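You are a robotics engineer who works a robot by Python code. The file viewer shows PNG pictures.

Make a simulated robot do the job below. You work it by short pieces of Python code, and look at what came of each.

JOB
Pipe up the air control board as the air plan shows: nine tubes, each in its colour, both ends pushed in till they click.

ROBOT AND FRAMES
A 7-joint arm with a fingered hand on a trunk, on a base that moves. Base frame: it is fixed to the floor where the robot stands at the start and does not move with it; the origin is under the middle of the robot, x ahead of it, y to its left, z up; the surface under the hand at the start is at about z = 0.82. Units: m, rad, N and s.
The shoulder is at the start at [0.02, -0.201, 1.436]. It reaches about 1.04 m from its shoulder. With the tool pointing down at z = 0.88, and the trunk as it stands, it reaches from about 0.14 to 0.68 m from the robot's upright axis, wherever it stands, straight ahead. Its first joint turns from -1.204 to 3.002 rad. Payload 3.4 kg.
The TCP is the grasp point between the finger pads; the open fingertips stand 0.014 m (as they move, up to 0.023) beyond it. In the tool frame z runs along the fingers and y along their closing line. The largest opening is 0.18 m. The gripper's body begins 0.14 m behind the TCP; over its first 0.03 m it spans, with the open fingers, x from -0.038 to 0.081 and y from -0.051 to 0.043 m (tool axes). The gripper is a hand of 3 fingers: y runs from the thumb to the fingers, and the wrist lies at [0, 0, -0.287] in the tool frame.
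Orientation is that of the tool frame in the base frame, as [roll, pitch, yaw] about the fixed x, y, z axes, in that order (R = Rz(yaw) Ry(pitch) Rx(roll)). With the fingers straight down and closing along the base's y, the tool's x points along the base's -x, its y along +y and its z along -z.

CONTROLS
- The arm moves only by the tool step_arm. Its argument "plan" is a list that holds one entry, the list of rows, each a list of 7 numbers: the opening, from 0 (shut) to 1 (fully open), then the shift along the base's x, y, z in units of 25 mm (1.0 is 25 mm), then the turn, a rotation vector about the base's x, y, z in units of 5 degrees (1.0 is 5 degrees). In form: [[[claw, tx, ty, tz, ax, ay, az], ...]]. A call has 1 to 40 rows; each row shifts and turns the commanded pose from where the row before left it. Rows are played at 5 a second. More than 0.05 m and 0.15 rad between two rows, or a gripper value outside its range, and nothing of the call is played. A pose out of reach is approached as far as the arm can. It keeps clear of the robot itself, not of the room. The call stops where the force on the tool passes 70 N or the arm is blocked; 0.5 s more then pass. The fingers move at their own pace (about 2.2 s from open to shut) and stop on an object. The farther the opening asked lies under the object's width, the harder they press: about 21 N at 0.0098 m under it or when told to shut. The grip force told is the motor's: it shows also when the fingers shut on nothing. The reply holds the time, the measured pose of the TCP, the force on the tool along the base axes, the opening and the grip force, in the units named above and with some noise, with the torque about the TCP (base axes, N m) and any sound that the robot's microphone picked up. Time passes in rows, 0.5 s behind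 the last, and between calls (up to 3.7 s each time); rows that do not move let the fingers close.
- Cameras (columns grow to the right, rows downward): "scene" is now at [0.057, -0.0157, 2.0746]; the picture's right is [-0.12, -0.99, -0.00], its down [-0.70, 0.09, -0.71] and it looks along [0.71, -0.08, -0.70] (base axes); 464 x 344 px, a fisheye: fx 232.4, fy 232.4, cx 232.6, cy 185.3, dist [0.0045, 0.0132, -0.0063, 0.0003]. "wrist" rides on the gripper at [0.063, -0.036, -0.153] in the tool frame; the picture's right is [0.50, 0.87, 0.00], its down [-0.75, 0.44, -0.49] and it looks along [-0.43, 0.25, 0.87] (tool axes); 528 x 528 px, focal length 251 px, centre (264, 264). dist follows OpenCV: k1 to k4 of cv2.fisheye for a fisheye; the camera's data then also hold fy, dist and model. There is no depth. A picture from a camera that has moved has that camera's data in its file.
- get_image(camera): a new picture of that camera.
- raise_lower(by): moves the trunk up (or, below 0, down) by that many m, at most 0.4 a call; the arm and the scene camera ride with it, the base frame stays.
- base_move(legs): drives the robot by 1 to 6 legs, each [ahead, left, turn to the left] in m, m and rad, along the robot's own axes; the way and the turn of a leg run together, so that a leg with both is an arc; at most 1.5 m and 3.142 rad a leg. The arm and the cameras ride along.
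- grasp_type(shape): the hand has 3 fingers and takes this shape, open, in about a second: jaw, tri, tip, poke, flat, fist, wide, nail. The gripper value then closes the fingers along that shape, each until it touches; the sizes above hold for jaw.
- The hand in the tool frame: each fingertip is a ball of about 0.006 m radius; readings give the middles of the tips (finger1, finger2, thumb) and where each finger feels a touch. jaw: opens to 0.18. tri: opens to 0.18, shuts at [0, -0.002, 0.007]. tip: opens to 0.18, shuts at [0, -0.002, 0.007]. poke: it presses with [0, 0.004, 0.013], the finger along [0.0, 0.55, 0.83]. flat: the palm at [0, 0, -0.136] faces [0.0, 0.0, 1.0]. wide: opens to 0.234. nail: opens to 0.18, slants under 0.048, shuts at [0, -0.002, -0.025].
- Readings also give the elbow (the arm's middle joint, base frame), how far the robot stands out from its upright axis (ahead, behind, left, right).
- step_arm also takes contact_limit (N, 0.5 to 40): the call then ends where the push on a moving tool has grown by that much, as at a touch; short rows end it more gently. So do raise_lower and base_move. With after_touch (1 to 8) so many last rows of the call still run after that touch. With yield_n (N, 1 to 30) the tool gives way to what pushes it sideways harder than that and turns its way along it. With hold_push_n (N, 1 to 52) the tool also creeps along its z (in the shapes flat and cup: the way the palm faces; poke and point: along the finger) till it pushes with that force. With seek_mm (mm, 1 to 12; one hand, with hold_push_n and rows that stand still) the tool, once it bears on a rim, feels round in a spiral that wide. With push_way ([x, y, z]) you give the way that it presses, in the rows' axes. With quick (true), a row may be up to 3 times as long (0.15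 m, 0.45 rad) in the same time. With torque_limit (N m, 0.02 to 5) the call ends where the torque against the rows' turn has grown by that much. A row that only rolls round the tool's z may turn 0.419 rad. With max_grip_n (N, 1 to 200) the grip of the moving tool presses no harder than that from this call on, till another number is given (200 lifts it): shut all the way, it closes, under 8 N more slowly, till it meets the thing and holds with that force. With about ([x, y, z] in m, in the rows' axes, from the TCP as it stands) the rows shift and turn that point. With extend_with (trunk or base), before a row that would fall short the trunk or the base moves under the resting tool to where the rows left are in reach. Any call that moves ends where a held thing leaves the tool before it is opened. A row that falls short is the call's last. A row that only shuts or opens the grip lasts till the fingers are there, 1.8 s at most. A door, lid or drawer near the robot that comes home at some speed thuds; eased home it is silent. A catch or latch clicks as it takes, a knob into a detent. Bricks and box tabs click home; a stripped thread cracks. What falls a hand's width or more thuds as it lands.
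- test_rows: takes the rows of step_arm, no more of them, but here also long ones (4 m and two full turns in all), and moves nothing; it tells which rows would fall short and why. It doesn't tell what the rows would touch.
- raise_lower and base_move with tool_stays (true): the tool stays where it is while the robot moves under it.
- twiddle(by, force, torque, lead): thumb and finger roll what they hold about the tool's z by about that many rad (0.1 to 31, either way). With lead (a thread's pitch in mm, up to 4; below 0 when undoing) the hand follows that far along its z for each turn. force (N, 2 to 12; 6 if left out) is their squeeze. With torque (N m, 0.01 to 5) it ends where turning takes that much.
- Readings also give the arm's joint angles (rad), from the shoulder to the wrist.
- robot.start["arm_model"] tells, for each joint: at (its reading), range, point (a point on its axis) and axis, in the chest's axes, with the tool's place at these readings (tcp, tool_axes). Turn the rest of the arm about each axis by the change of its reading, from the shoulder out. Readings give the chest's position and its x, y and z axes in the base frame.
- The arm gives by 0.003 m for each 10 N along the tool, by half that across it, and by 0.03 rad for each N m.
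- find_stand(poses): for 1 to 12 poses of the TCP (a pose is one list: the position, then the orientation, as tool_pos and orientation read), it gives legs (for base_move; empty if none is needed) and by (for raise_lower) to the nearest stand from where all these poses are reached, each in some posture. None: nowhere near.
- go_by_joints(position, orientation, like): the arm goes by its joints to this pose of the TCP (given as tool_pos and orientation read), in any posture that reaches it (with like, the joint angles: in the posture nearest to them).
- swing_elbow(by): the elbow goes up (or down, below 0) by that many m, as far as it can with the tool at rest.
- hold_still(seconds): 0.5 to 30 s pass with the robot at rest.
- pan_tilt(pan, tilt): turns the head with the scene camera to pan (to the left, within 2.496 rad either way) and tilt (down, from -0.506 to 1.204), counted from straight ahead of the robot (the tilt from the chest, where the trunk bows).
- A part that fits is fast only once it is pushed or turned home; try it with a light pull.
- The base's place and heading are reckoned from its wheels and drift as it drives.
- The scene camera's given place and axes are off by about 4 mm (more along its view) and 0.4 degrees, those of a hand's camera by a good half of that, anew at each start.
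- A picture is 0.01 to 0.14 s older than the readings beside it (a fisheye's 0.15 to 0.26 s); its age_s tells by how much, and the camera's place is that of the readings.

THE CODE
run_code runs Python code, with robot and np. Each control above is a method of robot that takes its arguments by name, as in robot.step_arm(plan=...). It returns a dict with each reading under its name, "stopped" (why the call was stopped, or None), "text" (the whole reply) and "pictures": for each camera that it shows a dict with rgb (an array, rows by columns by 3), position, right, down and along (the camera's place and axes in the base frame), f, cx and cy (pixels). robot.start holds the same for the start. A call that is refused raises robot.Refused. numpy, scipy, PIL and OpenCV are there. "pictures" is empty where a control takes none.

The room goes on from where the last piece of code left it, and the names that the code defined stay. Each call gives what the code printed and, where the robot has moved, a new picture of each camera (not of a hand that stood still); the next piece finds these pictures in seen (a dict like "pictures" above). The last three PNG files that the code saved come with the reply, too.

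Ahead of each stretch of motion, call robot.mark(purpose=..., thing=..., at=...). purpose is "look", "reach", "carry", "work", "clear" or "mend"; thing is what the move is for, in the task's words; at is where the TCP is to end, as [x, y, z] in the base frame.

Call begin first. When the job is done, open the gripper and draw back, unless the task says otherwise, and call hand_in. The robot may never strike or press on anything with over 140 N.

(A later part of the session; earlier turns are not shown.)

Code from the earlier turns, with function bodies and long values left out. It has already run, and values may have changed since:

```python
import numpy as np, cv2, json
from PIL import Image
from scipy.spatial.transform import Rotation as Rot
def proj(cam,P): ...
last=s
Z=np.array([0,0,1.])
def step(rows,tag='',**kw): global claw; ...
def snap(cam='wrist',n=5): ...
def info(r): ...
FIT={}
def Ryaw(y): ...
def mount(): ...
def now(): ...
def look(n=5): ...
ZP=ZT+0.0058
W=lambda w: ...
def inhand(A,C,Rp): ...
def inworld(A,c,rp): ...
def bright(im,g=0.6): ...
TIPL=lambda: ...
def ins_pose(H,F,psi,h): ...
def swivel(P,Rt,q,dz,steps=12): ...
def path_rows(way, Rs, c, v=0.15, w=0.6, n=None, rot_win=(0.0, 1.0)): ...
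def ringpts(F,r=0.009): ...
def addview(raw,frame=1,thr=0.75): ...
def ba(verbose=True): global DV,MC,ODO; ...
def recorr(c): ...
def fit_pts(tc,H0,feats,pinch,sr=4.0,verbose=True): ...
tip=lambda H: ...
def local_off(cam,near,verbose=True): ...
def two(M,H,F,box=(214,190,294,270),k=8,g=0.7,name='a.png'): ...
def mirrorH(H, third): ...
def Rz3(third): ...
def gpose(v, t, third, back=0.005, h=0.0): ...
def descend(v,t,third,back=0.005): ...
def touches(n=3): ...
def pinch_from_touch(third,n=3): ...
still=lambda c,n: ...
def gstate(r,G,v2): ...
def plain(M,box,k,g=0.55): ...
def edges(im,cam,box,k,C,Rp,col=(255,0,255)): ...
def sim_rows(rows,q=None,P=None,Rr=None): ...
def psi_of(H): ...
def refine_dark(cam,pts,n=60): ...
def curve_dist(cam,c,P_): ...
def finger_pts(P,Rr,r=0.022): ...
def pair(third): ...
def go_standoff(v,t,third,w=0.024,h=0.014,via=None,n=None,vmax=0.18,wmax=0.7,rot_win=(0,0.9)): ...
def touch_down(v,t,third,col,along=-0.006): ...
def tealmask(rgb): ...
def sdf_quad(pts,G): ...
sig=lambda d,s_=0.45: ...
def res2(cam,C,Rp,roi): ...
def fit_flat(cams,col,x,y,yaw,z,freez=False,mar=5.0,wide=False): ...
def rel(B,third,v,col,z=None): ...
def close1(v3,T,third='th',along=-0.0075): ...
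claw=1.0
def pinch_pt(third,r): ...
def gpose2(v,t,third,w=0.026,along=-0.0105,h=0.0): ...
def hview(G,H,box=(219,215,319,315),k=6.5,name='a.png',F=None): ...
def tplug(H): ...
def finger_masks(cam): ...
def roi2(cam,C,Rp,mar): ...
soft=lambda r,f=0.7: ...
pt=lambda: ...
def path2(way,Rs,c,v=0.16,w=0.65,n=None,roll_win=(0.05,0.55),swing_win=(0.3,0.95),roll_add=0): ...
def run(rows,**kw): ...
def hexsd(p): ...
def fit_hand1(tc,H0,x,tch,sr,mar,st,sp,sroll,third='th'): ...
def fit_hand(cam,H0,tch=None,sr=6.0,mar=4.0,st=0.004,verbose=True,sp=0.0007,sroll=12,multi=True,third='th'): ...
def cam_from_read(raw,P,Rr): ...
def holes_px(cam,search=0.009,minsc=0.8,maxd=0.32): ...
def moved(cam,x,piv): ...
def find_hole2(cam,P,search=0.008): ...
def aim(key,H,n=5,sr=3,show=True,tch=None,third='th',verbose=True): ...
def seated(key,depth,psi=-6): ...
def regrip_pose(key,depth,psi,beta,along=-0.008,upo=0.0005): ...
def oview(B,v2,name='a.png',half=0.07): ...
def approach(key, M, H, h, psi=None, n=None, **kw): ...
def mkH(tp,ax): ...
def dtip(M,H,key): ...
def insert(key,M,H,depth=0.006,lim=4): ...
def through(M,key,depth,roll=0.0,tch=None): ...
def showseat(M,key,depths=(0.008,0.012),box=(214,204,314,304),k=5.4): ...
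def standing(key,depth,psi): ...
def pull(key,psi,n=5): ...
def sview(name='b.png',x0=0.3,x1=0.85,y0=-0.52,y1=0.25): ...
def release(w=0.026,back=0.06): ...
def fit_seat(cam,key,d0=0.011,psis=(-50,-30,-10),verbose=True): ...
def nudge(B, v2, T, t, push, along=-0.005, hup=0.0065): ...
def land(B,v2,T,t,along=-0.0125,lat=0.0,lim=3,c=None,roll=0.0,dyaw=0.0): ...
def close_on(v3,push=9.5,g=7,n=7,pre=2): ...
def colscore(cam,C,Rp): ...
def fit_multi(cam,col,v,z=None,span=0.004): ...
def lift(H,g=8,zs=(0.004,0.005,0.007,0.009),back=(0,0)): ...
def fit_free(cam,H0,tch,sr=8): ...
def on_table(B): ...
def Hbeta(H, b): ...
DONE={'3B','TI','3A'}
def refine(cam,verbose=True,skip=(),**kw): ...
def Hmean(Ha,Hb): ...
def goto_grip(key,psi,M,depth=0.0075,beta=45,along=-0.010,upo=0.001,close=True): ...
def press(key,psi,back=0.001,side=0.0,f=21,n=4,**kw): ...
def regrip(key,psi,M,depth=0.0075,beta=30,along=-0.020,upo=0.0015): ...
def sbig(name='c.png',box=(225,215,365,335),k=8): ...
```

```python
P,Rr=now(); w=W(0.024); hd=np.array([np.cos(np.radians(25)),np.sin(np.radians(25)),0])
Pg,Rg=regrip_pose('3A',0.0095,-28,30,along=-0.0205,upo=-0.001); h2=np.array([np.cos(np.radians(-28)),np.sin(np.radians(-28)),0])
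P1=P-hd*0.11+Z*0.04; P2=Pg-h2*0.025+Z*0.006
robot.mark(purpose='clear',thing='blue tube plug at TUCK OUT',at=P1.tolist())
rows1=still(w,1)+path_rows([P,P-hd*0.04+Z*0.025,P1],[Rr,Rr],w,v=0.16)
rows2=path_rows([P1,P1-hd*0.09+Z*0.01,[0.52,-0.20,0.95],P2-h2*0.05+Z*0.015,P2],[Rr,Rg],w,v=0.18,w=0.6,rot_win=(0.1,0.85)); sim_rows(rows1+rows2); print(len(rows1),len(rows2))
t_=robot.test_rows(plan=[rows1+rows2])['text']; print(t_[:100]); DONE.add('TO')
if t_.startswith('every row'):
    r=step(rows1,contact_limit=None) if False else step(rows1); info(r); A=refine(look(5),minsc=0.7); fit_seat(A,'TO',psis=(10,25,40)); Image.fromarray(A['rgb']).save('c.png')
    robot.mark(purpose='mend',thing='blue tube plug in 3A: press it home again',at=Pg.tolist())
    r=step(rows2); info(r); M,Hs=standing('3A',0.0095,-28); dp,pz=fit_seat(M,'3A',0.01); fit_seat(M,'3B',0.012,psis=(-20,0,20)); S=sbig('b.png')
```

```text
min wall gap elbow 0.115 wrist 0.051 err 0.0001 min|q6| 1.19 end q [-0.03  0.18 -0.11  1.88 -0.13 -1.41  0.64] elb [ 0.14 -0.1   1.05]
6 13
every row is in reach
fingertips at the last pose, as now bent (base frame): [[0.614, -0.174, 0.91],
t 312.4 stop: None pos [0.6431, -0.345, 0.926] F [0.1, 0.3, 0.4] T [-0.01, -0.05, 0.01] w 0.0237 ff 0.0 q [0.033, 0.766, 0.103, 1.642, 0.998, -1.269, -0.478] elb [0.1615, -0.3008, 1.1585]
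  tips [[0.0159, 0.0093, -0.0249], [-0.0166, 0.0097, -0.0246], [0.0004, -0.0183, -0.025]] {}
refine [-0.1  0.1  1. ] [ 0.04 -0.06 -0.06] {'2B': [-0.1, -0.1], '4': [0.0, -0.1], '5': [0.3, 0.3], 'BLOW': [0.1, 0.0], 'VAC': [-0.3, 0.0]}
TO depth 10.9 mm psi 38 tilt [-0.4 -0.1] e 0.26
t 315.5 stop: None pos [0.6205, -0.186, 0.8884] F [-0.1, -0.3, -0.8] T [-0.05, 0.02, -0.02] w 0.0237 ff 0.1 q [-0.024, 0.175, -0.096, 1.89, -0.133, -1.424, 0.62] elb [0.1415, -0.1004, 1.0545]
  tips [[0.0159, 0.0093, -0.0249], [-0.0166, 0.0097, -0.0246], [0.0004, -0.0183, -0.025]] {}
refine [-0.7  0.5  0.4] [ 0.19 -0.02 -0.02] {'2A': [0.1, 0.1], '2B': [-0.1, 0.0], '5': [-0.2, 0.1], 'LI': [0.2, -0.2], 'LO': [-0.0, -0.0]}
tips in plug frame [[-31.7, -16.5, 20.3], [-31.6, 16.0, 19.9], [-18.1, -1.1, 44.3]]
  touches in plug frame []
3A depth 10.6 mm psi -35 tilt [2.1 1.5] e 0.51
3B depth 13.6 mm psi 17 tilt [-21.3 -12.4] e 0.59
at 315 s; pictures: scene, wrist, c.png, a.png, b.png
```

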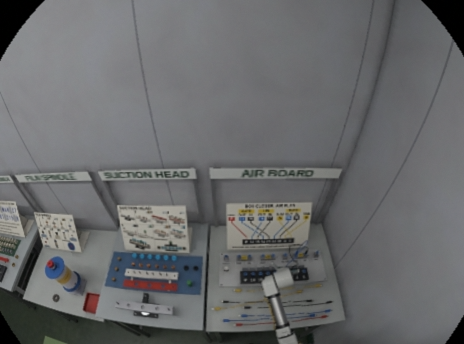

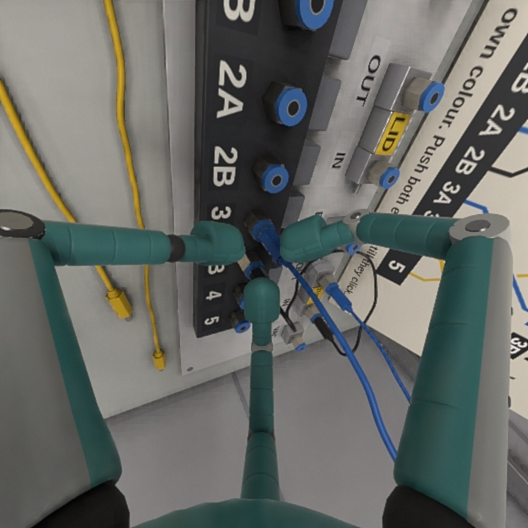

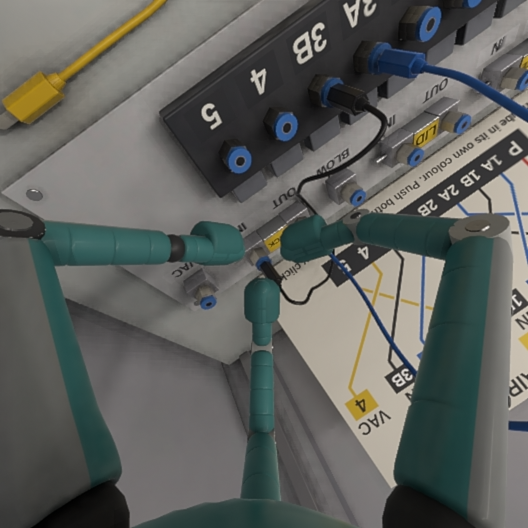

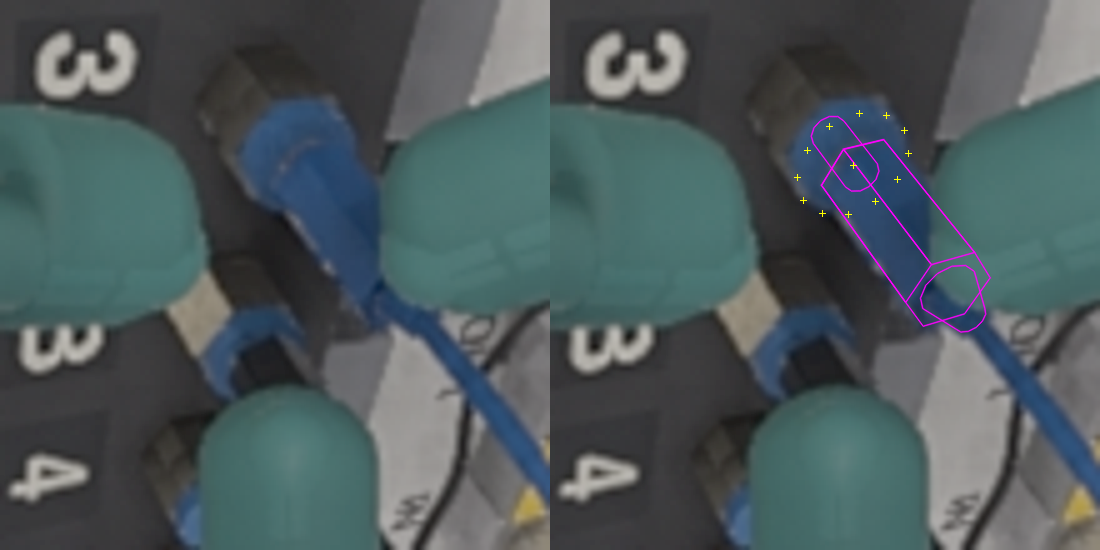

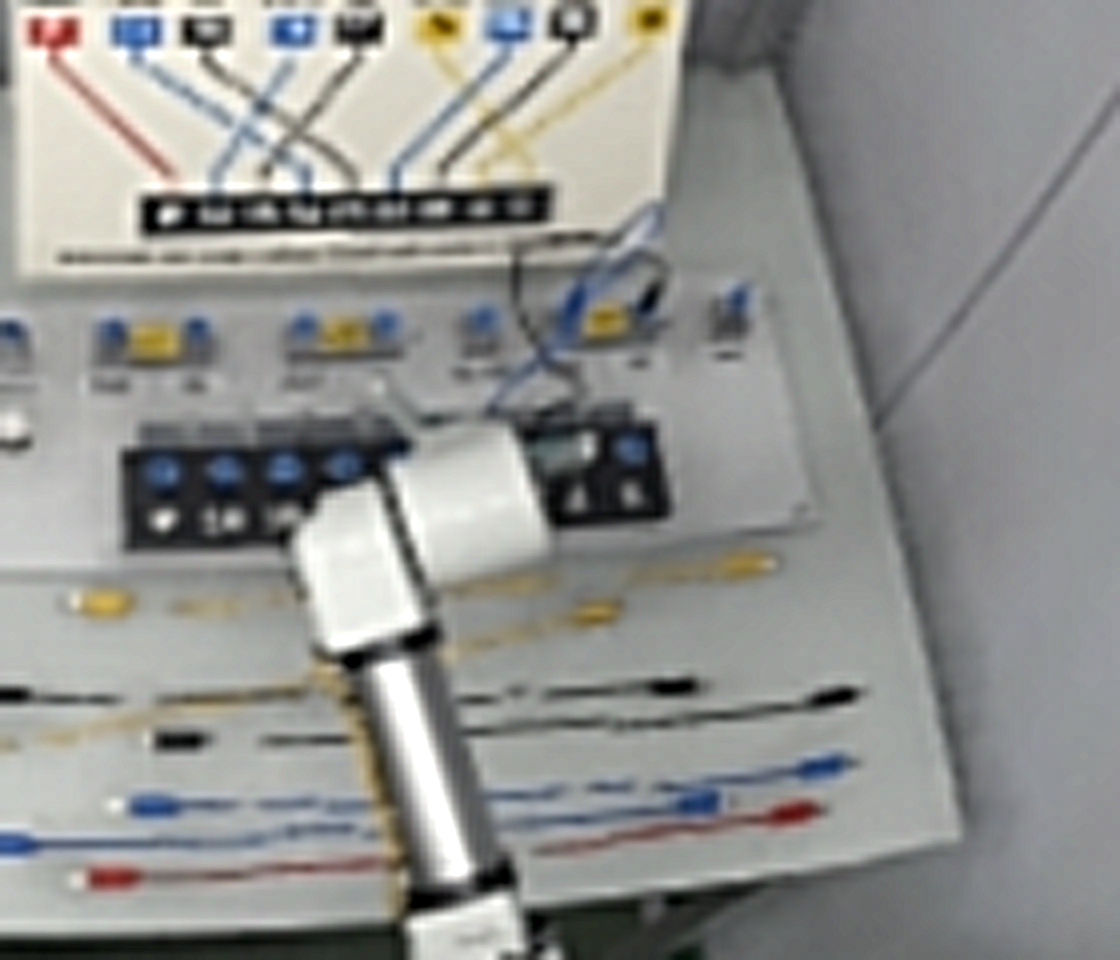

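```python
d1,p1=fit_seat(A,'3A',0.01); d2,p2=fit_seat(A,'3B',0.012,psis=(-20,0,20)); bx=(300,30,440,130); Image.fromarray(np.vstack([plain(A,bx,5.4,0.55),edges(edges(plain(A,bx,5.4,0.55),A,bx,5.4,*p1),A,bx,5.4,*p2)])).save('c.png')
def cone_grip(key,psi,M,depth,beta=30,g=12):
    Pg,Rg=regrip_pose(key,depth,psi,beta,along=-0.0205,upo=-0.0005); P,Rr=M['tool']; w=claw
    rv=np.degrees(Rot.from_matrix(Rg@Rr.T).as_rotvec())/5; dP=(Pg-P)/0.025; k=int(max(1,np.ceil(np.abs(rv).max()/0.8),np.ceil(np.linalg.norm(dP)*0.025/0.008)))
    rows=[[w,*(dP/k),*(rv/k)]]*k+(still(w,1) if np.linalg.norm(dP)*0.025>0.004 else [])
    robot.mark(purpose='work',thing='press the plug home in '+key,at=(Pg-[0,0,0.005]).tolist())
    r=step(rows+still(0,4),max_grip_n=g); info(r); return standing(key,depth,psi)
M,Hs=cone_grip('3A',-30,M,0.0098)
```

```text
3A depth 10.1 mm psi -34 tilt [-0.9  1.6] e 0.47
3B depth 10.8 mm psi 44 tilt [ 2.1 -0.6] e 0.46
t 318.5 stop: None pos [0.6383, -0.1966, 0.8782] F [0.2, 0.1, 1.6] T [0.0, -0.01, 0.0] w 0.0055 ff 8.3 q [0.021, 0.173, -0.089, 1.806, -0.138, -1.388, 0.641] elb [0.1606, -0.0984, 1.059]
  tips [[0.0108, 0.0063, -0.0237], [-0.0109, 0.0056, -0.0239], [0.0, -0.0037, -0.0279]] {'mean force': [0.37, 0.0, 0.71], 'touch': [[0.0064, 0.0049, -0.019], [-0.0055, 0.0048, -0.0196], [-0.0026, -0.0027, -0.0203]]}
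refine [ 0.  -0.3  0.6] [ 0.19 -0.03 -0.02] {'2A': [0.3, 0.2], '2B': [-0.1, 0.2], '4': [-0.3, 0.1], '5': [-0.0, -0.1], 'LI': [0.2, -0.3], 'LO': [-0.1, -0.0]}
tips in plug frame [[-19.0, -10.8, 1.2], [-18.7, 10.9, 1.9], [-17.6, 0.0, 12.0]]
  touches in plug frame [[-14.2, -6.4, 0.1], [-14.6, 5.5, 0.4], [-11.5, 2.6, 7.3]]
at 319 s; pictures: scene, wrist, c.png, a.png
```

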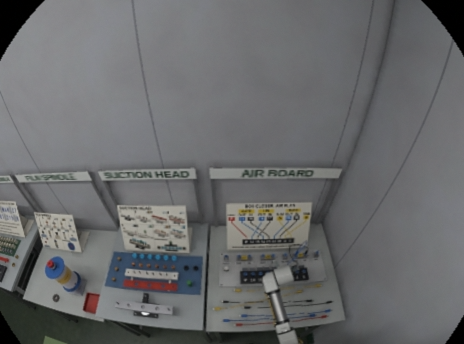

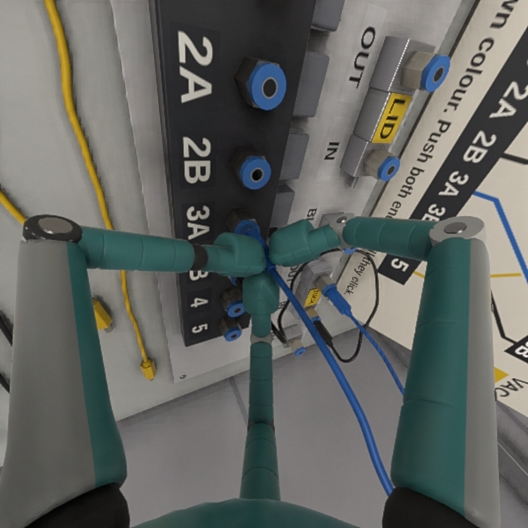

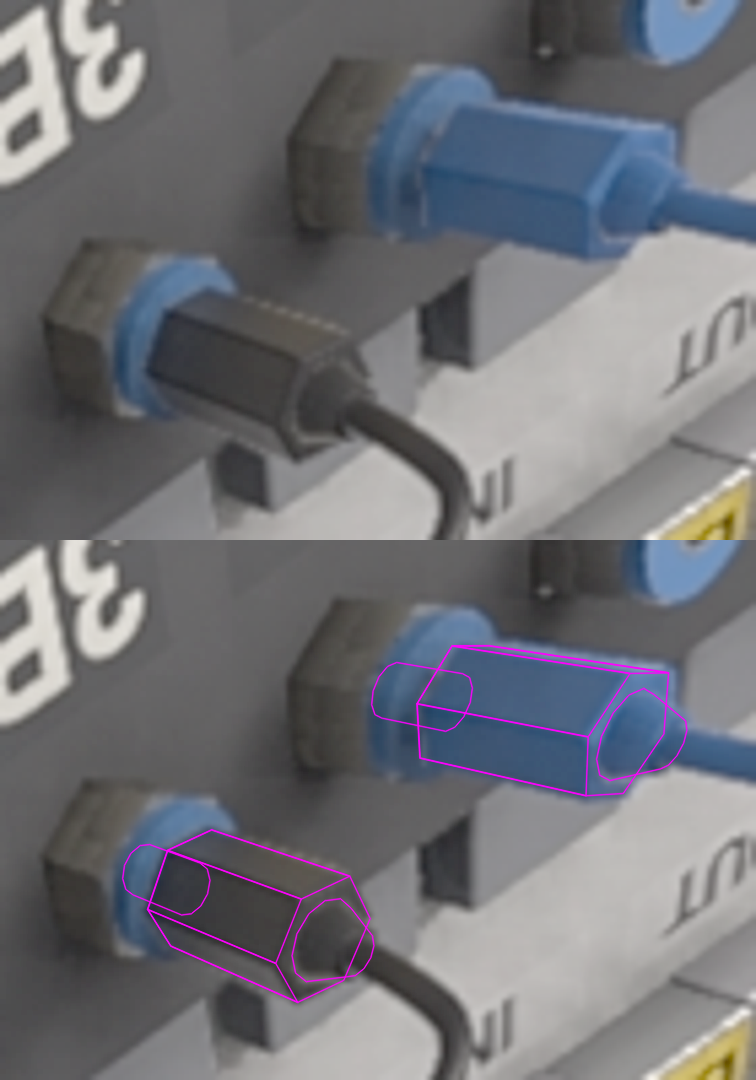

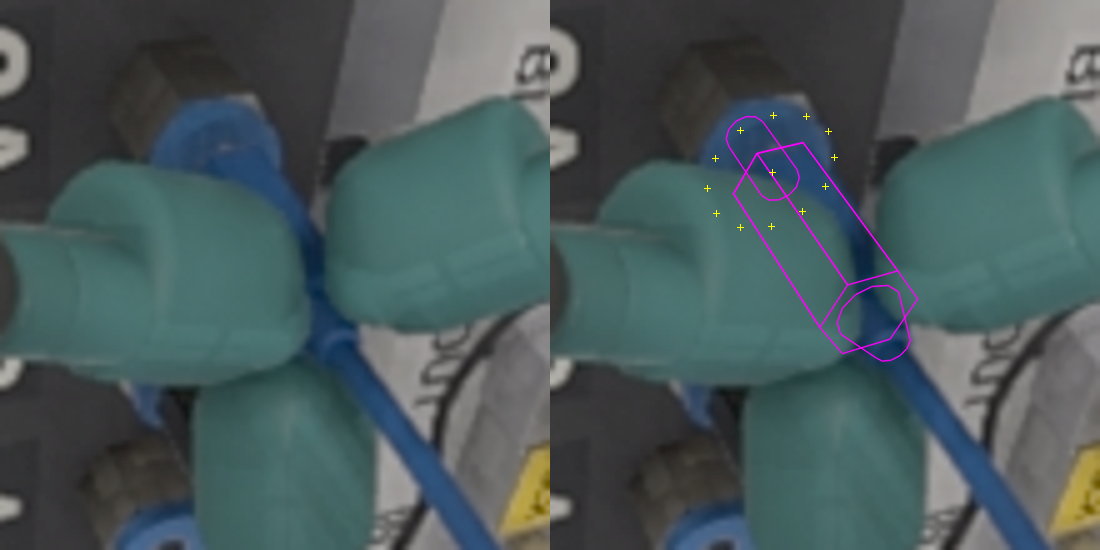

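```python
r=step([[0,0.0005/0.025,-0.0003/0.025,0.003/0.025,0,0,0]]+still(0,2)); info(r); M,Hs=standing('3A',0.0098,-30)
if abs(last['fingertips'][0][0]-last['fingertips'][1][0])<0.019: M,Hs=press('3A',-30,0.0,f=21,n=5)
```

```text
t 319.4 stop: None pos [0.64, -0.1984, 0.8796] F [-0.3, -0.3, -5.3] T [0.01, -0.03, -0.02] w 0.0047 ff 11.6 q [0.023, 0.171, -0.093, 1.806, -0.148, -1.386, 0.644] elb [0.1622, -0.0976, 1.0577]
  tips [[0.0103, 0.0052, -0.0232], [-0.0095, 0.0053, -0.0231], [0.0001, -0.0051, -0.0259]] {'mean force': [-0.64, 0.17, -3.73], 'touch': [[0.0071, 0.0034, -0.0185], [-0.0068, 0.0042, -0.0178], [-0.0017, -0.0027, -0.0186]]}
refine [-0.2  0.2  0.5] [ 0.19  0.04 -0.01] {'2A': [0.3, 0.2], '2B': [-0.1, 0.1], '4': [-0.4, 0.1], '5': [0.0, -0.1], 'LI': [0.2, -0.2], 'LO': [-0.1, -0.0]}
tips in plug frame [[-19.0, -10.7, 0.8], [-19.0, 9.1, 0.6], [-16.2, -0.4, 11.0]]
  touches in plug frame [[-14.1, -7.4, -0.0], [-13.9, 6.5, -1.1], [-11.1, 1.4, 5.3]]
at 320 s; pictures: scene, wrist, a.png
```

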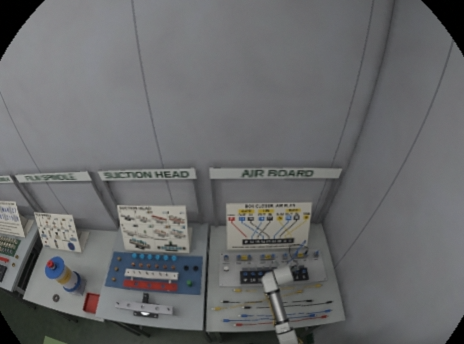

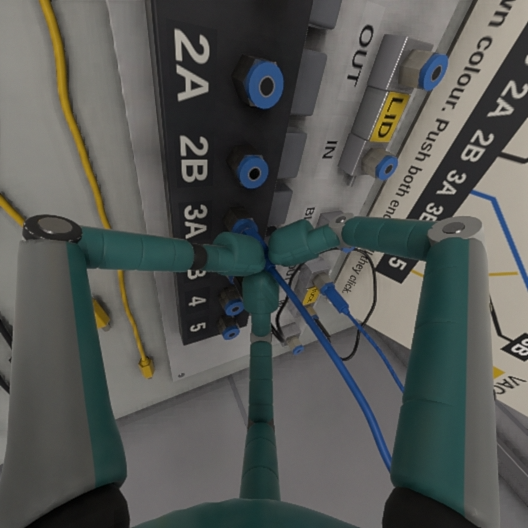

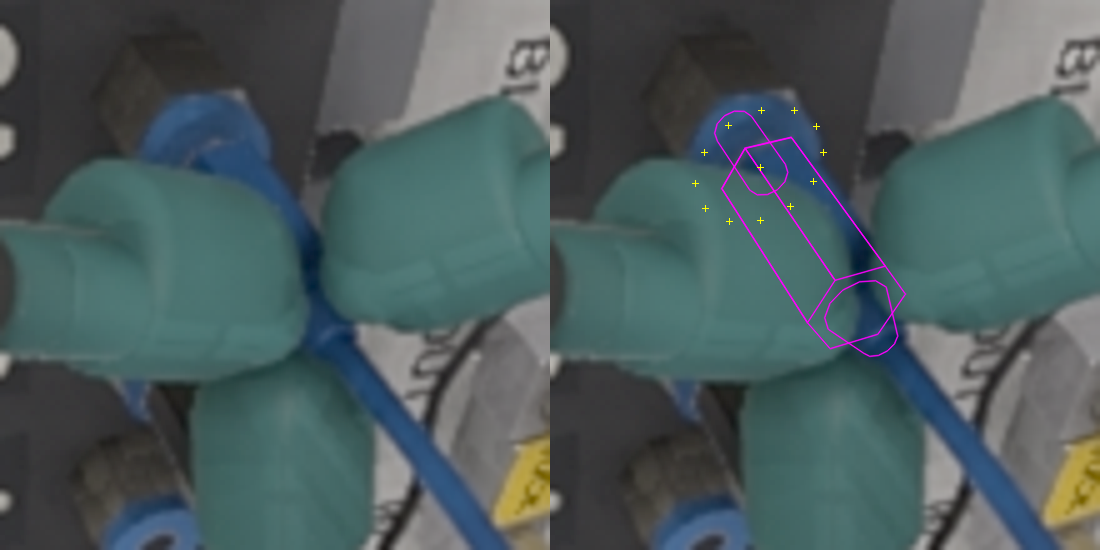

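```python
r=step([[0,0,0,0.0015/0.025,0,0,0]]*2+still(0,2)); info(r); M,Hs=standing('3A',0.0098,-30)
```

```text
t 320.7 stop: None pos [0.6395, -0.197, 0.8853] F [0.2, -0.6, 2.2] T [0.04, 0.0, -0.03] w 0.0006 ff 4.7 q [0.023, 0.173, -0.093, 1.817, -0.148, -1.395, 0.641] elb [0.1622, -0.0976, 1.0577]
  tips [[0.0067, 0.0035, -0.0263], [-0.0071, 0.0037, -0.026], [0.0004, -0.0032, -0.0268]] {'mean force': [-0.64, 0.06, -0.61], 'touch': [None, [-0.0033, 0.0013, -0.0229], None]}
refine [-0.1 -0.6  0.9] [ 0.13  0.02 -0.01] {'2A': [0.3, 0.3], '2B': [-0.1, 0.2], '4': [-0.3, 0.1], '5': [-0.1, -0.0], 'LI': [0.2, -0.3], 'LO': [-0.1, -0.1]}
tips in plug frame [[-26.2, -7.2, 4.1], [-26.1, 6.6, 3.7], [-23.2, -0.9, 10.1]]
  touches in plug frame [None, [-22.2, 2.8, 4.2], None]
at 321 s; pictures: scene, wrist, a.png
```

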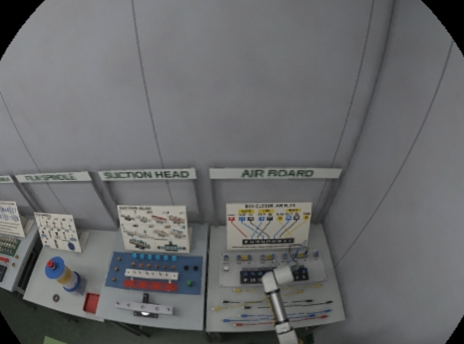

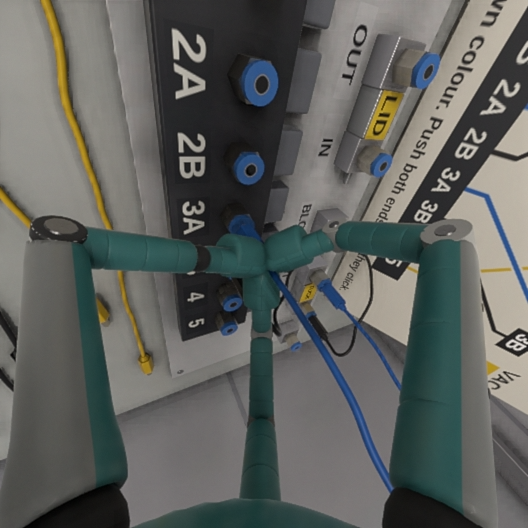

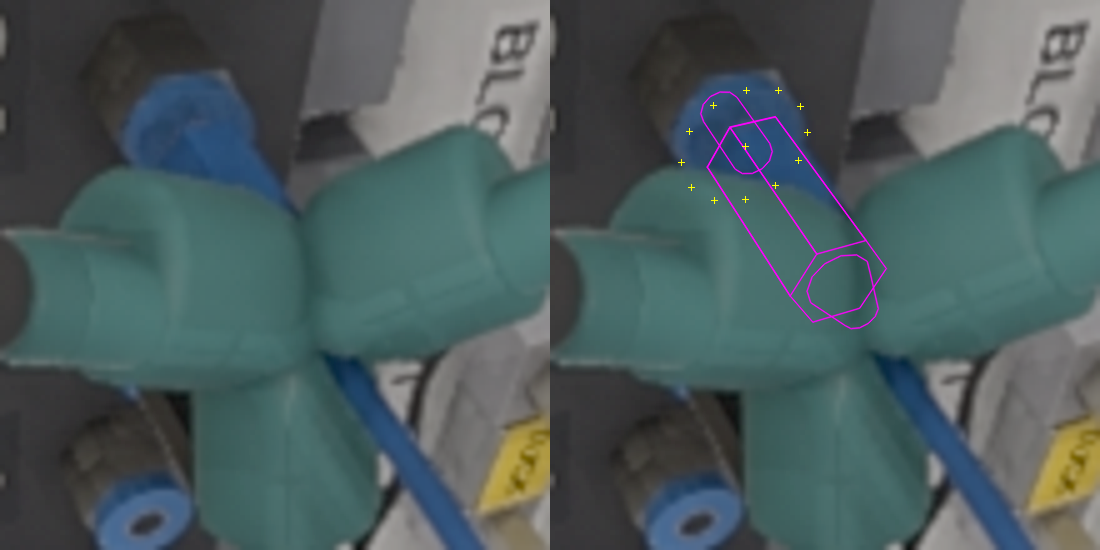

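```python
def cone_grip(key,psi,M,depth,beta=30,g=12,w=None,along=-0.022,upo=-0.0005):
    Pg,Rg=regrip_pose(key,depth,psi,beta,along=along,upo=upo); P,Rr=M['tool']; pre=[] if w is None else still(W(w),1); w=claw if w is None else W(w)
    rv=np.degrees(Rot.from_matrix(Rg@Rr.T).as_rotvec())/5; dP=(Pg-P)/0.025; k=int(max(1,np.ceil(np.abs(rv).max()/0.8),np.ceil(np.linalg.norm(dP)*0.025/0.008)))
    rows=pre+[[w,*(dP/k),*(rv/k)]]*k+(still(w,1) if np.linalg.norm(dP)*0.025>0.004 else [])
    robot.mark(purpose='work',thing='press the plug home in '+key,at=(Pg-[0,0,0.005]).tolist())
    r=step(rows+still(0,4),max_grip_n=g); info(r); return standing(key,depth,psi)
M,Hs=cone_grip('3A',-30,M,0.0098,w=0.016,along=-0.0225)
```

```text
t 323.7 stop: None pos [0.6401, -0.1971, 0.8817] F [-0.9, 0.3, 2.9] T [0.04, 0.04, -0.05] w 0.0022 ff 12.2 q [0.03, 0.173, -0.086, 1.808, -0.131, -1.401, 0.635] elb [0.1625, -0.1012, 1.0551]
  tips [[0.0084, 0.005, -0.0236], [-0.0091, 0.0052, -0.0236], [-0.0001, -0.0045, -0.025]] {'mean force': [-0.32, -0.2, 1.37], 'touch': [[0.0033, 0.0062, -0.0185], [-0.0034, 0.0053, -0.0187], [-0.0013, -0.004, -0.0188]]}
refine [-0.7 -0.6  1.3] [0.09 0.03 0.  ] {'2A': [0.3, 0.2], '2B': [-0.1, 0.2], '4': [-0.4, 0.2], '5': [0.0, -0.1], 'LI': [0.2, -0.3], 'LO': [-0.0, -0.1]}
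tips in plug frame [[-21.2, -8.6, 1.1], [-21.3, 8.9, 0.9], [-17.7, -0.1, 10.1]]
  touches in plug frame [[-17.4, -3.5, -2.4], [-17.1, 3.2, -1.6], [-12.6, 1.1, 6.6]]
at 324 s; pictures: scene, wrist, a.png
```

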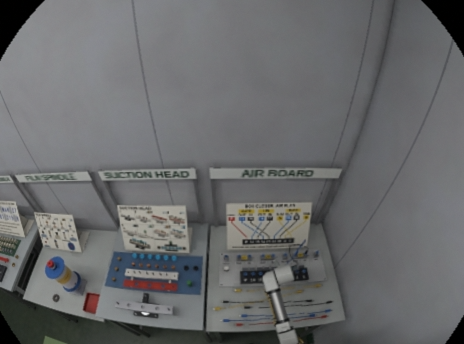

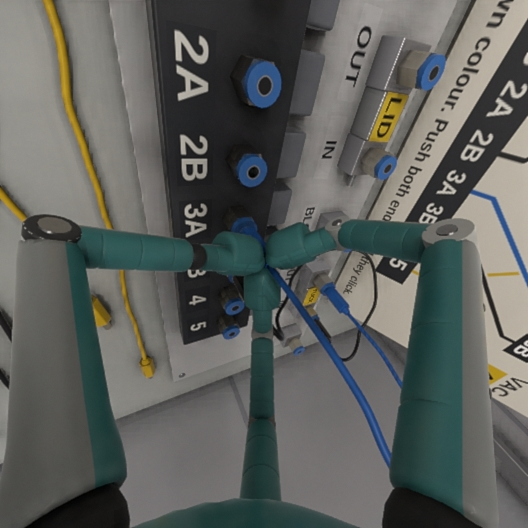

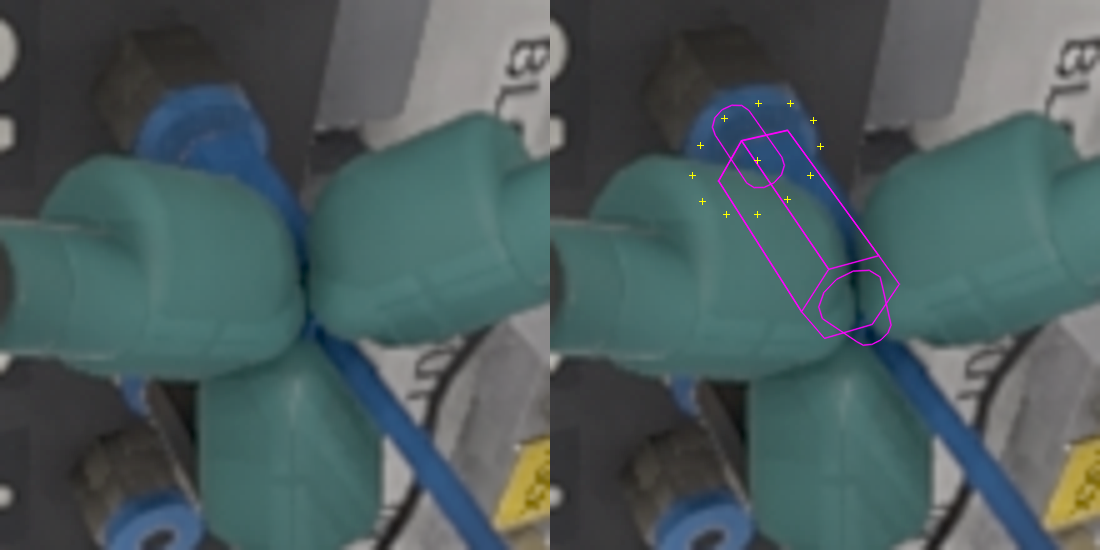

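```python
M,Hs=press('3A',-30,0.0,f=24,n=6); print(last['text'][-300:])
```

```text
t 325.3 stop: None pos [0.6396, -0.1971, 0.8753] F [-2.9, 1.0, 22.2] T [0.13, 0.12, -0.01] w 0.0046 ff 12.6 q [0.026, 0.173, -0.084, 1.785, -0.133, -1.368, 0.639] elb [0.1583, -0.1007, 1.0533]
  tips [[0.0079, 0.0072, -0.0259], [-0.0081, 0.0072, -0.0261], [-0.0004, -0.004, -0.0278]] {'mean force': [-2.39, 0.49, 15.0], 'touch': [[0.0048, 0.0046, -0.0199], [-0.0045, 0.0054, -0.02], [-0.0013, -0.0028, -0.0208]]}
side force along heading -2.3, across -0.8
refine [-0.2  0.2  1.5] [ 0.11  0.03 -0.06] {'2A': [0.3, 0.2], '2B': [-0.1, 0.1], '4': [-0.3, 0.1], '5': [-0.1, 0.0], 'LI': [0.2, -0.3], 'LO': [-0.1, -0.1]}
tips in plug frame [[-20.7, -7.9, 0.8], [-20.7, 8.1, 0.8], [-16.6, 0.4, 11.4]]
  touches in plug frame [[-14.2, -4.8, -0.0], [-14.6, 4.5, -0.7], [-11.2, 1.3, 6.8]]
67, -5.236]
trunk travel left (down, up): [-0.541, 0.001]
robot x, y, heading: [0.0962, 0.1668, -0.005]
stands out: [0.58, 0.289, 0.267, 0.427]
chest position: [0.0976, 0.1644, 1.4358]
chest axes: [[1.0, -0.0011, 0.0022], [0.0011, 1.0, 0.0013], [-0.0022, -0.0013, 1.0]]
head pan, tilt: [-0.12, 0.777]
at 325 s; pictures: scene, wrist, a.png
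```

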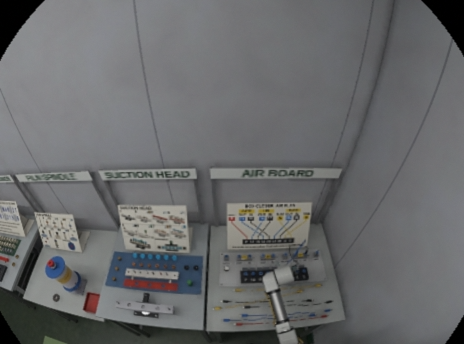

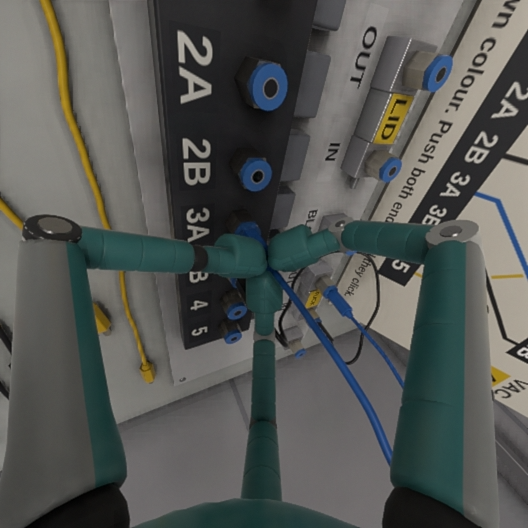

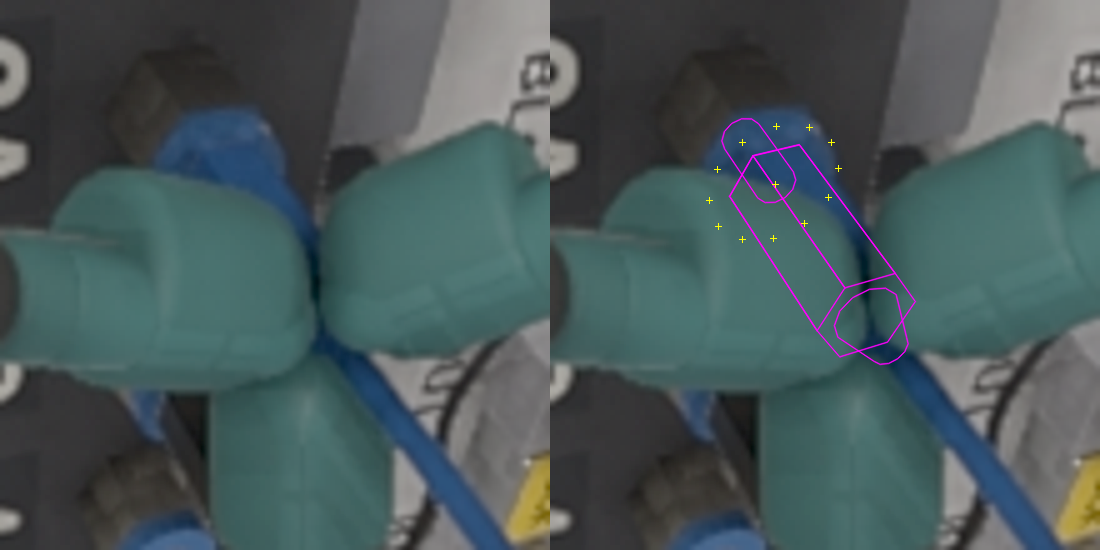

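```python
def let_go(psi,w=0.024,back=0.05,upz=0.025):
    P,Rr=now(); hd=np.array([np.cos(np.radians(psi)),np.sin(np.radians(psi)),0]); Fz=last['ft_force'][2]; un=max(Fz,0)*0.00042
    Pb=P-hd*back+Z*upz; robot.mark(purpose='clear',thing='let go of the seated plug',at=Pb.tolist())
    rows=([[claw,0,0,un/0.025,0,0,0]] if un>0.002 else [])+still(W(w),1)+path_rows([P,P-hd*back*0.5+Z*upz*0.3,Pb],[Rr,Rr],W(w),n=3)
    return rows,Pb,Rr
def to_plug(rows1,Pb,Rr,v,t,via,thing,h=0.032,roll_win=(0.1,0.85),swing_win=(0.0,0.85),run_=True,w=0.022,vmax=0.2):
    Pg,Rg=gpose2(v,t,'th',w,along=-0.0125,h=h)
    rows2=path2([Pb]+via+[Pg+[0,0,0.06],Pg],[Rr,Rg],W(w),v=vmax,w=0.7,roll_win=roll_win,swing_win=swing_win); print(len(rows1),len(rows2)); sim_rows(rows1+rows2)
    t_=robot.test_rows(plan=[(rows1+rows2)[:40]])['text']; print(t_[:200].split('\n')[0])
    if not(run_ and t_.startswith('every row')): return None,None,None,None
    A=None
    if rows1: r=step(rows1); info(r); A=refine(look(4),minsc=0.7)
    robot.mark(purpose='reach',thing=thing,at=(Pg-[0,0,h]).tolist())
    r=run(rows2); info(r); B=look(5); v2,T=rel(B,'th',v,None); oview(B,v2,'b.png'); hview(B,inhand(B,v2[[0,1,3]],Ryaw(v2[2])),box=(204,200,334,330),k=4.2); return A,B,v2,T
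def seatview(A,key,psi,name='c.png'):
    dp,pz=fit_seat(A,key,0.0115,psis=(psi-20,psi,psi+20)); u,v_=proj(A,FIT[key]+Z*0.012); bx=(int(u)-40,int(v_)-40,int(u)+40,int(v_)+40)
    if min(bx)>=0 and max(bx)<=528: Image.fromarray(np.hstack([plain(A,bx,6.7,0.55),edges(plain(A,bx,6.7,0.55),A,bx,6.7,*pz)])).save(name)
rows1,Pb,Rr=let_go(-30)
v=np.array([0.5215,0.134,np.radians(83),ZP]); T_=28
A,B,v2,T=to_plug(rows1,Pb,Rr,v,T_,[Pb+[-0.05,0.05,0.05],[0.52,0.06,0.97]],'black tube for LID IN, left plug'); seatview(A,'3A',-32)
```

```text
5 17
min wall gap elbow 0.328 wrist 0.338 err 0.0030 min|q6| 1.38 end q [ 0.02 -0.36  0.05  1.82  0.13 -1.79  1.67] elb [0.16 0.1  1.08]
every row is in reach
t 327.5 stop: None pos [0.5993, -0.1733, 0.8963] F [1.0, 0.0, 0.6] T [-0.02, 0.0, -0.03] w 0.024 ff 0.0 q [-0.066, 0.136, -0.103, 1.96, -0.185, -1.463, 0.641] elb [0.126, -0.0814, 1.05]
  tips [[0.0154, 0.0093, -0.0233], [-0.0165, 0.0085, -0.0252], [0.0006, -0.0196, -0.0234]] {}
refine [0.4 1.2 0.1] [0.33 0.08 0.07] {'1B': [0.2, -0.2], '2A': [0.1, 0.1], '2B': [-0.2, 0.1], 'LI': [0.1, -0.1], 'LO': [-0.2, 0.0]}
t 331.4 stop: None pos [0.5214, 0.1384, 0.8376] F [0.1, 0.0, 0.3] T [0.0, 0.01, -0.01] w 0.0216 ff 0.1 q [-0.019, -0.113, -0.162, 1.855, 0.361, -1.714, 1.916] elb [0.1422, 0.0148, 1.0526]
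  tips [[0.0146, 0.0089, -0.0248], [-0.0145, 0.0084, -0.0258], [0.0008, -0.017, -0.0252]] {}
plug [0.5261 0.1348] 86.1 e 0.61 tips(al,lat,up) mm [[-14.9, -9.6, 30.1], [-13.6, 19.4, 31.4], [8.3, 3.0, 42.8]]
3A depth 11.5 mm psi -35 tilt [-4.  -1.3] e 0.53
at 331 s; pictures: scene, wrist, b.png, a.png, c.png
```

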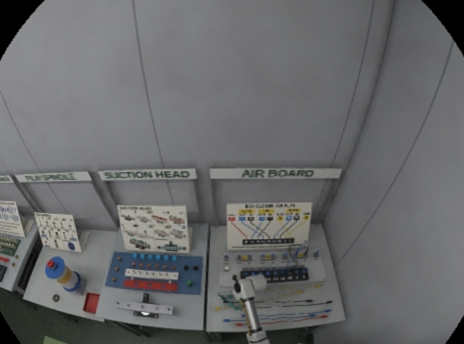

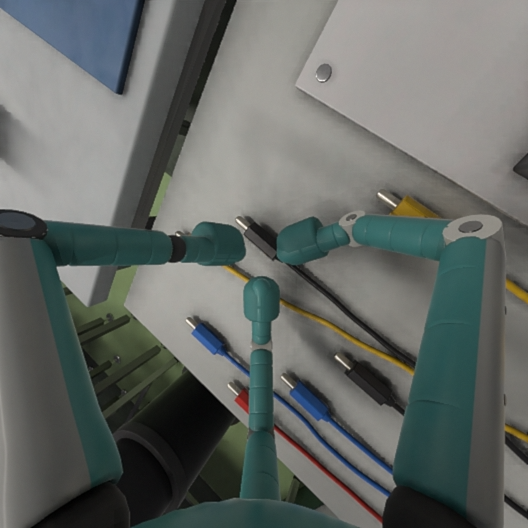

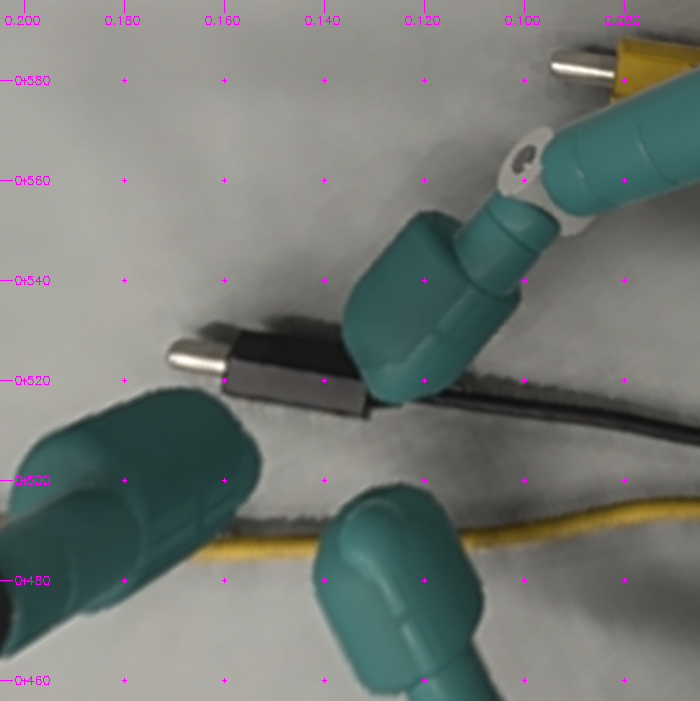

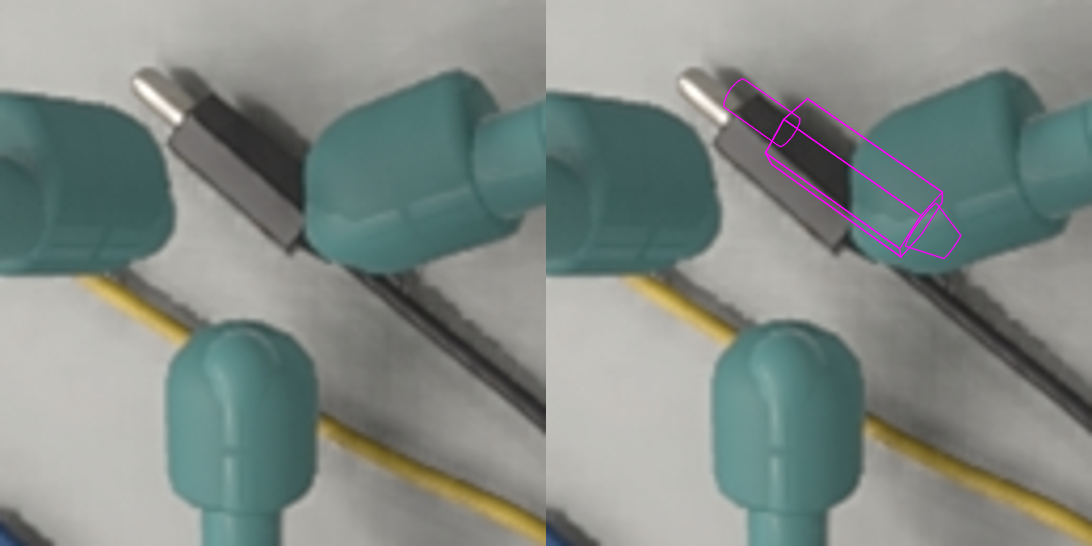

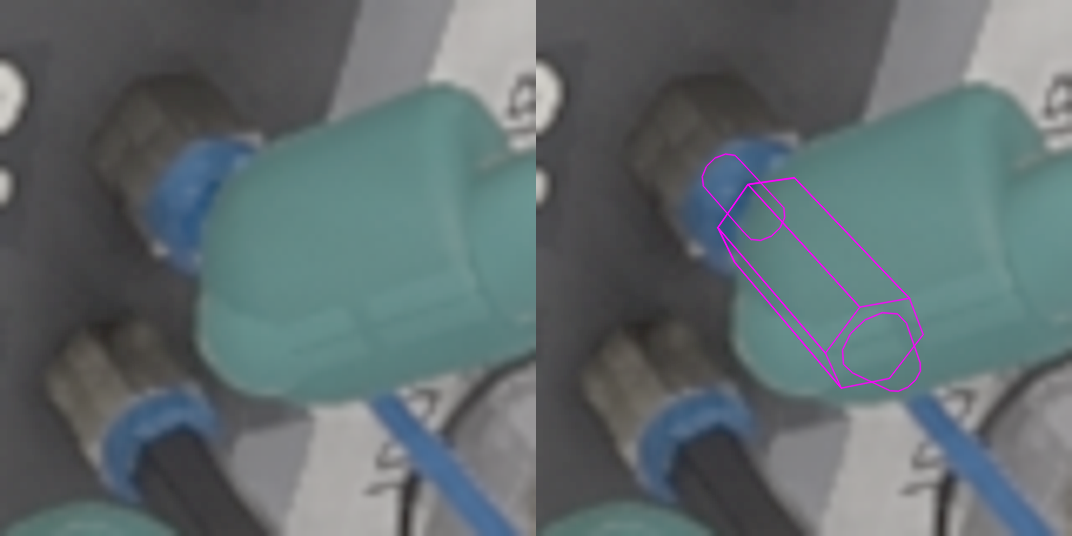

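```python
def fit_multi(cam,col,v,z=None,span=0.004):
    z=ZP if z is None else z; a=np.array([np.cos(v[2]),np.sin(v[2])]); b=np.array([-a[1],a[0]]); out=[]
    for i,j,k in [(0,0,0),(0,1,0),(0,-1,0),(1.5,0,0),(-1.5,0,0),(0,0,1),(0,0,-1),(0,2,0),(0,-2,0)]:
        p=v[:2]+a*i*span+b*j*span; u,e=fit_flat([cam],col,p[0],p[1],v[2]+k*0.2,z,mar=4); cs=colscore(cam,u[[0,1,3]],Ryaw(u[2])) if COL!='black' else 1; out.append((e+5*max(0,0.92-cs)+(3e3*((u[:2]-v[:2])**2).sum()),e,u))
    _,e,u=min(out,key=lambda x:x[0]); return u,e
COL='black'
v2,T=rel(B,'th',np.array([0.521,0.1455,np.radians(81),ZP]),None); hview(B,inhand(B,v2[[0,1,3]],Ryaw(v2[2])),box=(204,200,334,330),k=4.2,name='b.png')
if np.linalg.norm(v2[:2]-[0.521,0.1455])<0.0025:
    B3,v4,T4=land(B,v2,T,27,lim=4.5,along=-0.012); B3=on_table(B3); v4,T4=rel(B3,'th',v4,None)
```

```text
plug [0.5212 0.1441] 80.5 e 0.55 tips(al,lat,up) mm [[-22.3, -17.4, 30.1], [-23.8, 11.7, 31.4], [-0.4, -2.5, 42.8]]
t 334.1 stop: stopped in row 11: the force on the tool changed by as much as was asked; the commanded pose now lies on the row's line, as far along as the tool got pos [0.5223, 0.1502, 0.8095] F [-0.1, 0.5, 2.5] T [-0.05, 0.01, -0.01] w 0.022 ff 0.0 q [-0.042, -0.141, -0.178, 1.792, 0.3, -1.613, 1.943] elb [0.1351, 0.025, 1.0534]
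  tips [[0.015, 0.0081, -0.0247], [-0.0145, 0.0084, -0.0258], [0.0, -0.018, -0.0254]] {'touch': [[0.0198, 0.0156, -0.02], None, None], 'stopped in row 11': "the force on the tool changed by as much as was asked; the commanded pose now lies on the row's line, as far along as the tool got"}
plug [0.5216 0.1435] 80.8 e 0.50 tips(al,lat,up) mm [[-10.2, -15.5, 3.6], [-10.7, 14.0, 4.4], [12.8, -0.8, 16.1]]
dz -1.8
plug [0.5224 0.1431] 80.7 e 0.50 tips(al,lat,up) mm [[-10.0, -14.7, 1.8], [-10.4, 14.8, 2.7], [13.1, 0.0, 14.4]]
at 334 s; pictures: scene, wrist, b.png, a.png
```

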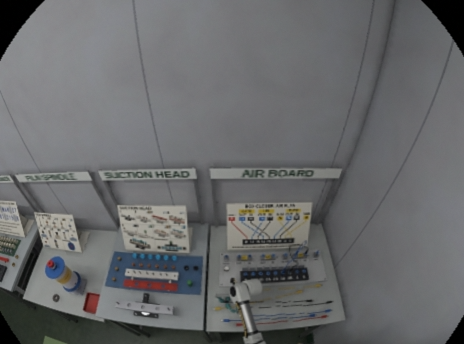

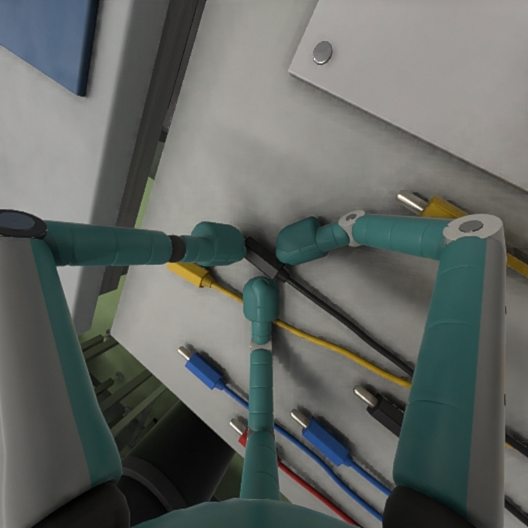

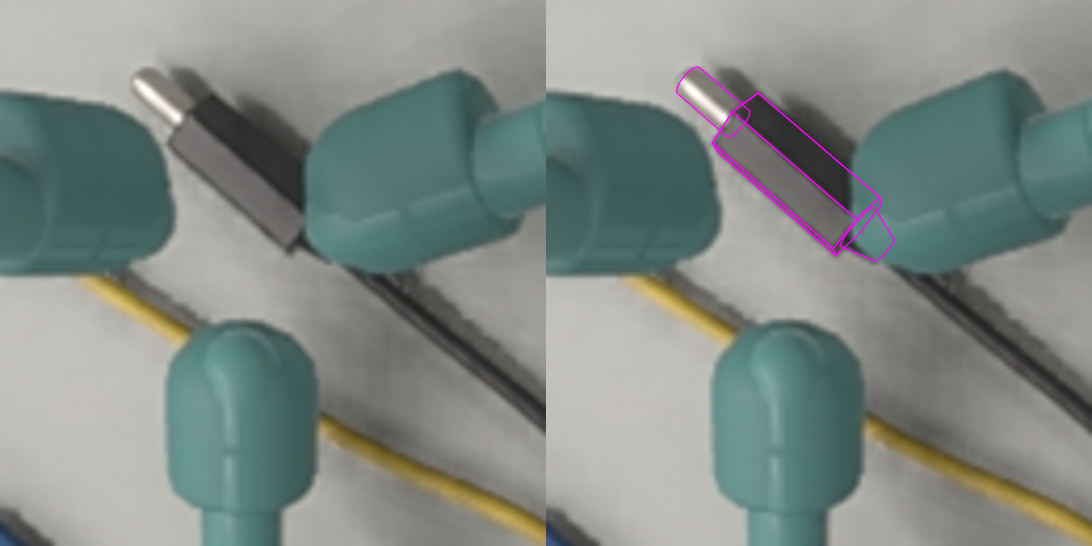

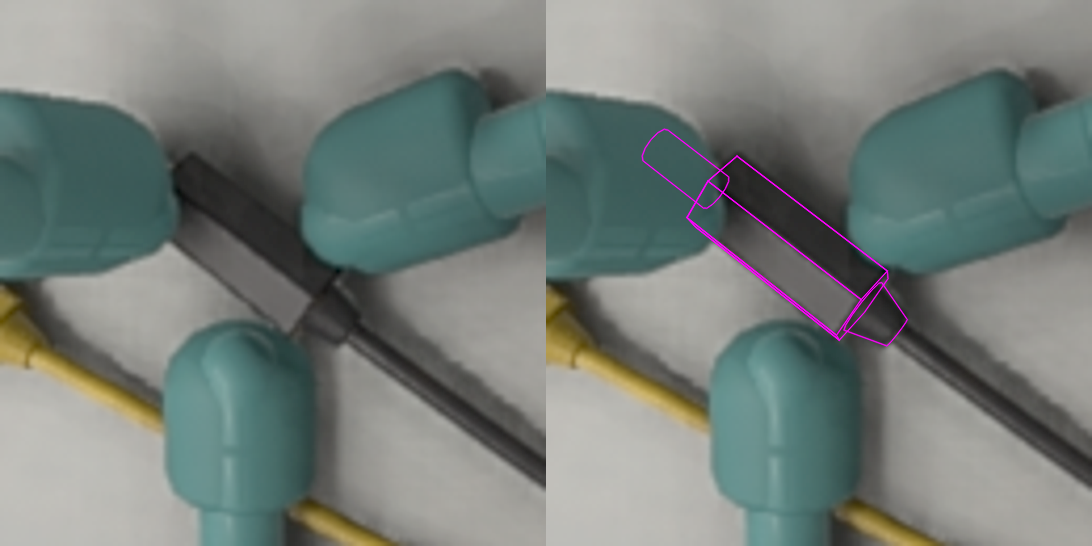

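```python
G,H=close_on(v4,push=10,g=7,n=6,pre=1)
def thumb_over(G):
    Pt,Rt=G['tool']; z=np.array([(Rt@np.array(t))[2] for t in last['touch']]); d=1000*(z[2]-z[:2]); print('thumb touch above fingers mm',np.round(d,1)); return d
thumb_over(G);
```

```text
t 336.4 stop: None pos [0.5237, 0.1514, 0.813] F [0.5, 2.7, 13.3] T [-0.06, 0.0, 0.01] w 0.009 ff 0.2 q [-0.04, -0.143, -0.176, 1.798, 0.304, -1.616, 1.941] elb [0.1366, 0.0256, 1.054]
  tips [[0.0134, 0.0071, -0.0244], [-0.012, 0.007, -0.0238], [-0.001, -0.0067, -0.0254]] {'mean force': [-0.37, 2.2, 10.54], 'touch': [None, [-0.0066, 0.0086, -0.0176], [-0.0005, -0.0062, -0.0187]]}
  tips [[-8.8, -13.1, 7.2], [-8.2, 12.3, 6.6], [3.1, 1.2, 14.4]] touch [None, [-6.8, 6.9, 0.4], [5.8, 0.7, 8.2]]
Traceback (most recent call last):
  File "code166", line 4, in <module>
    thumb_over(G);
    ~~~~~~~~~~^^^
  File "code166", line 3, in thumb_over
    Pt,Rt=G['tool']; z=np.array([(Rt@np.array(t))[2] for t in last['touch']]); d=1000*(z[2]-z[:2]); print('thumb touch above fingers mm',np.round(d,1)); return d
                                  ~~^~~~~~~~~~~~
ValueError: matmul: Input operand 1 does not have enough dimensions (has 0, gufunc core with signature (n?,k),(k,m?)->(n?,m?) requires 1)
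at 336 s; pictures: scene, wrist, a.png
```

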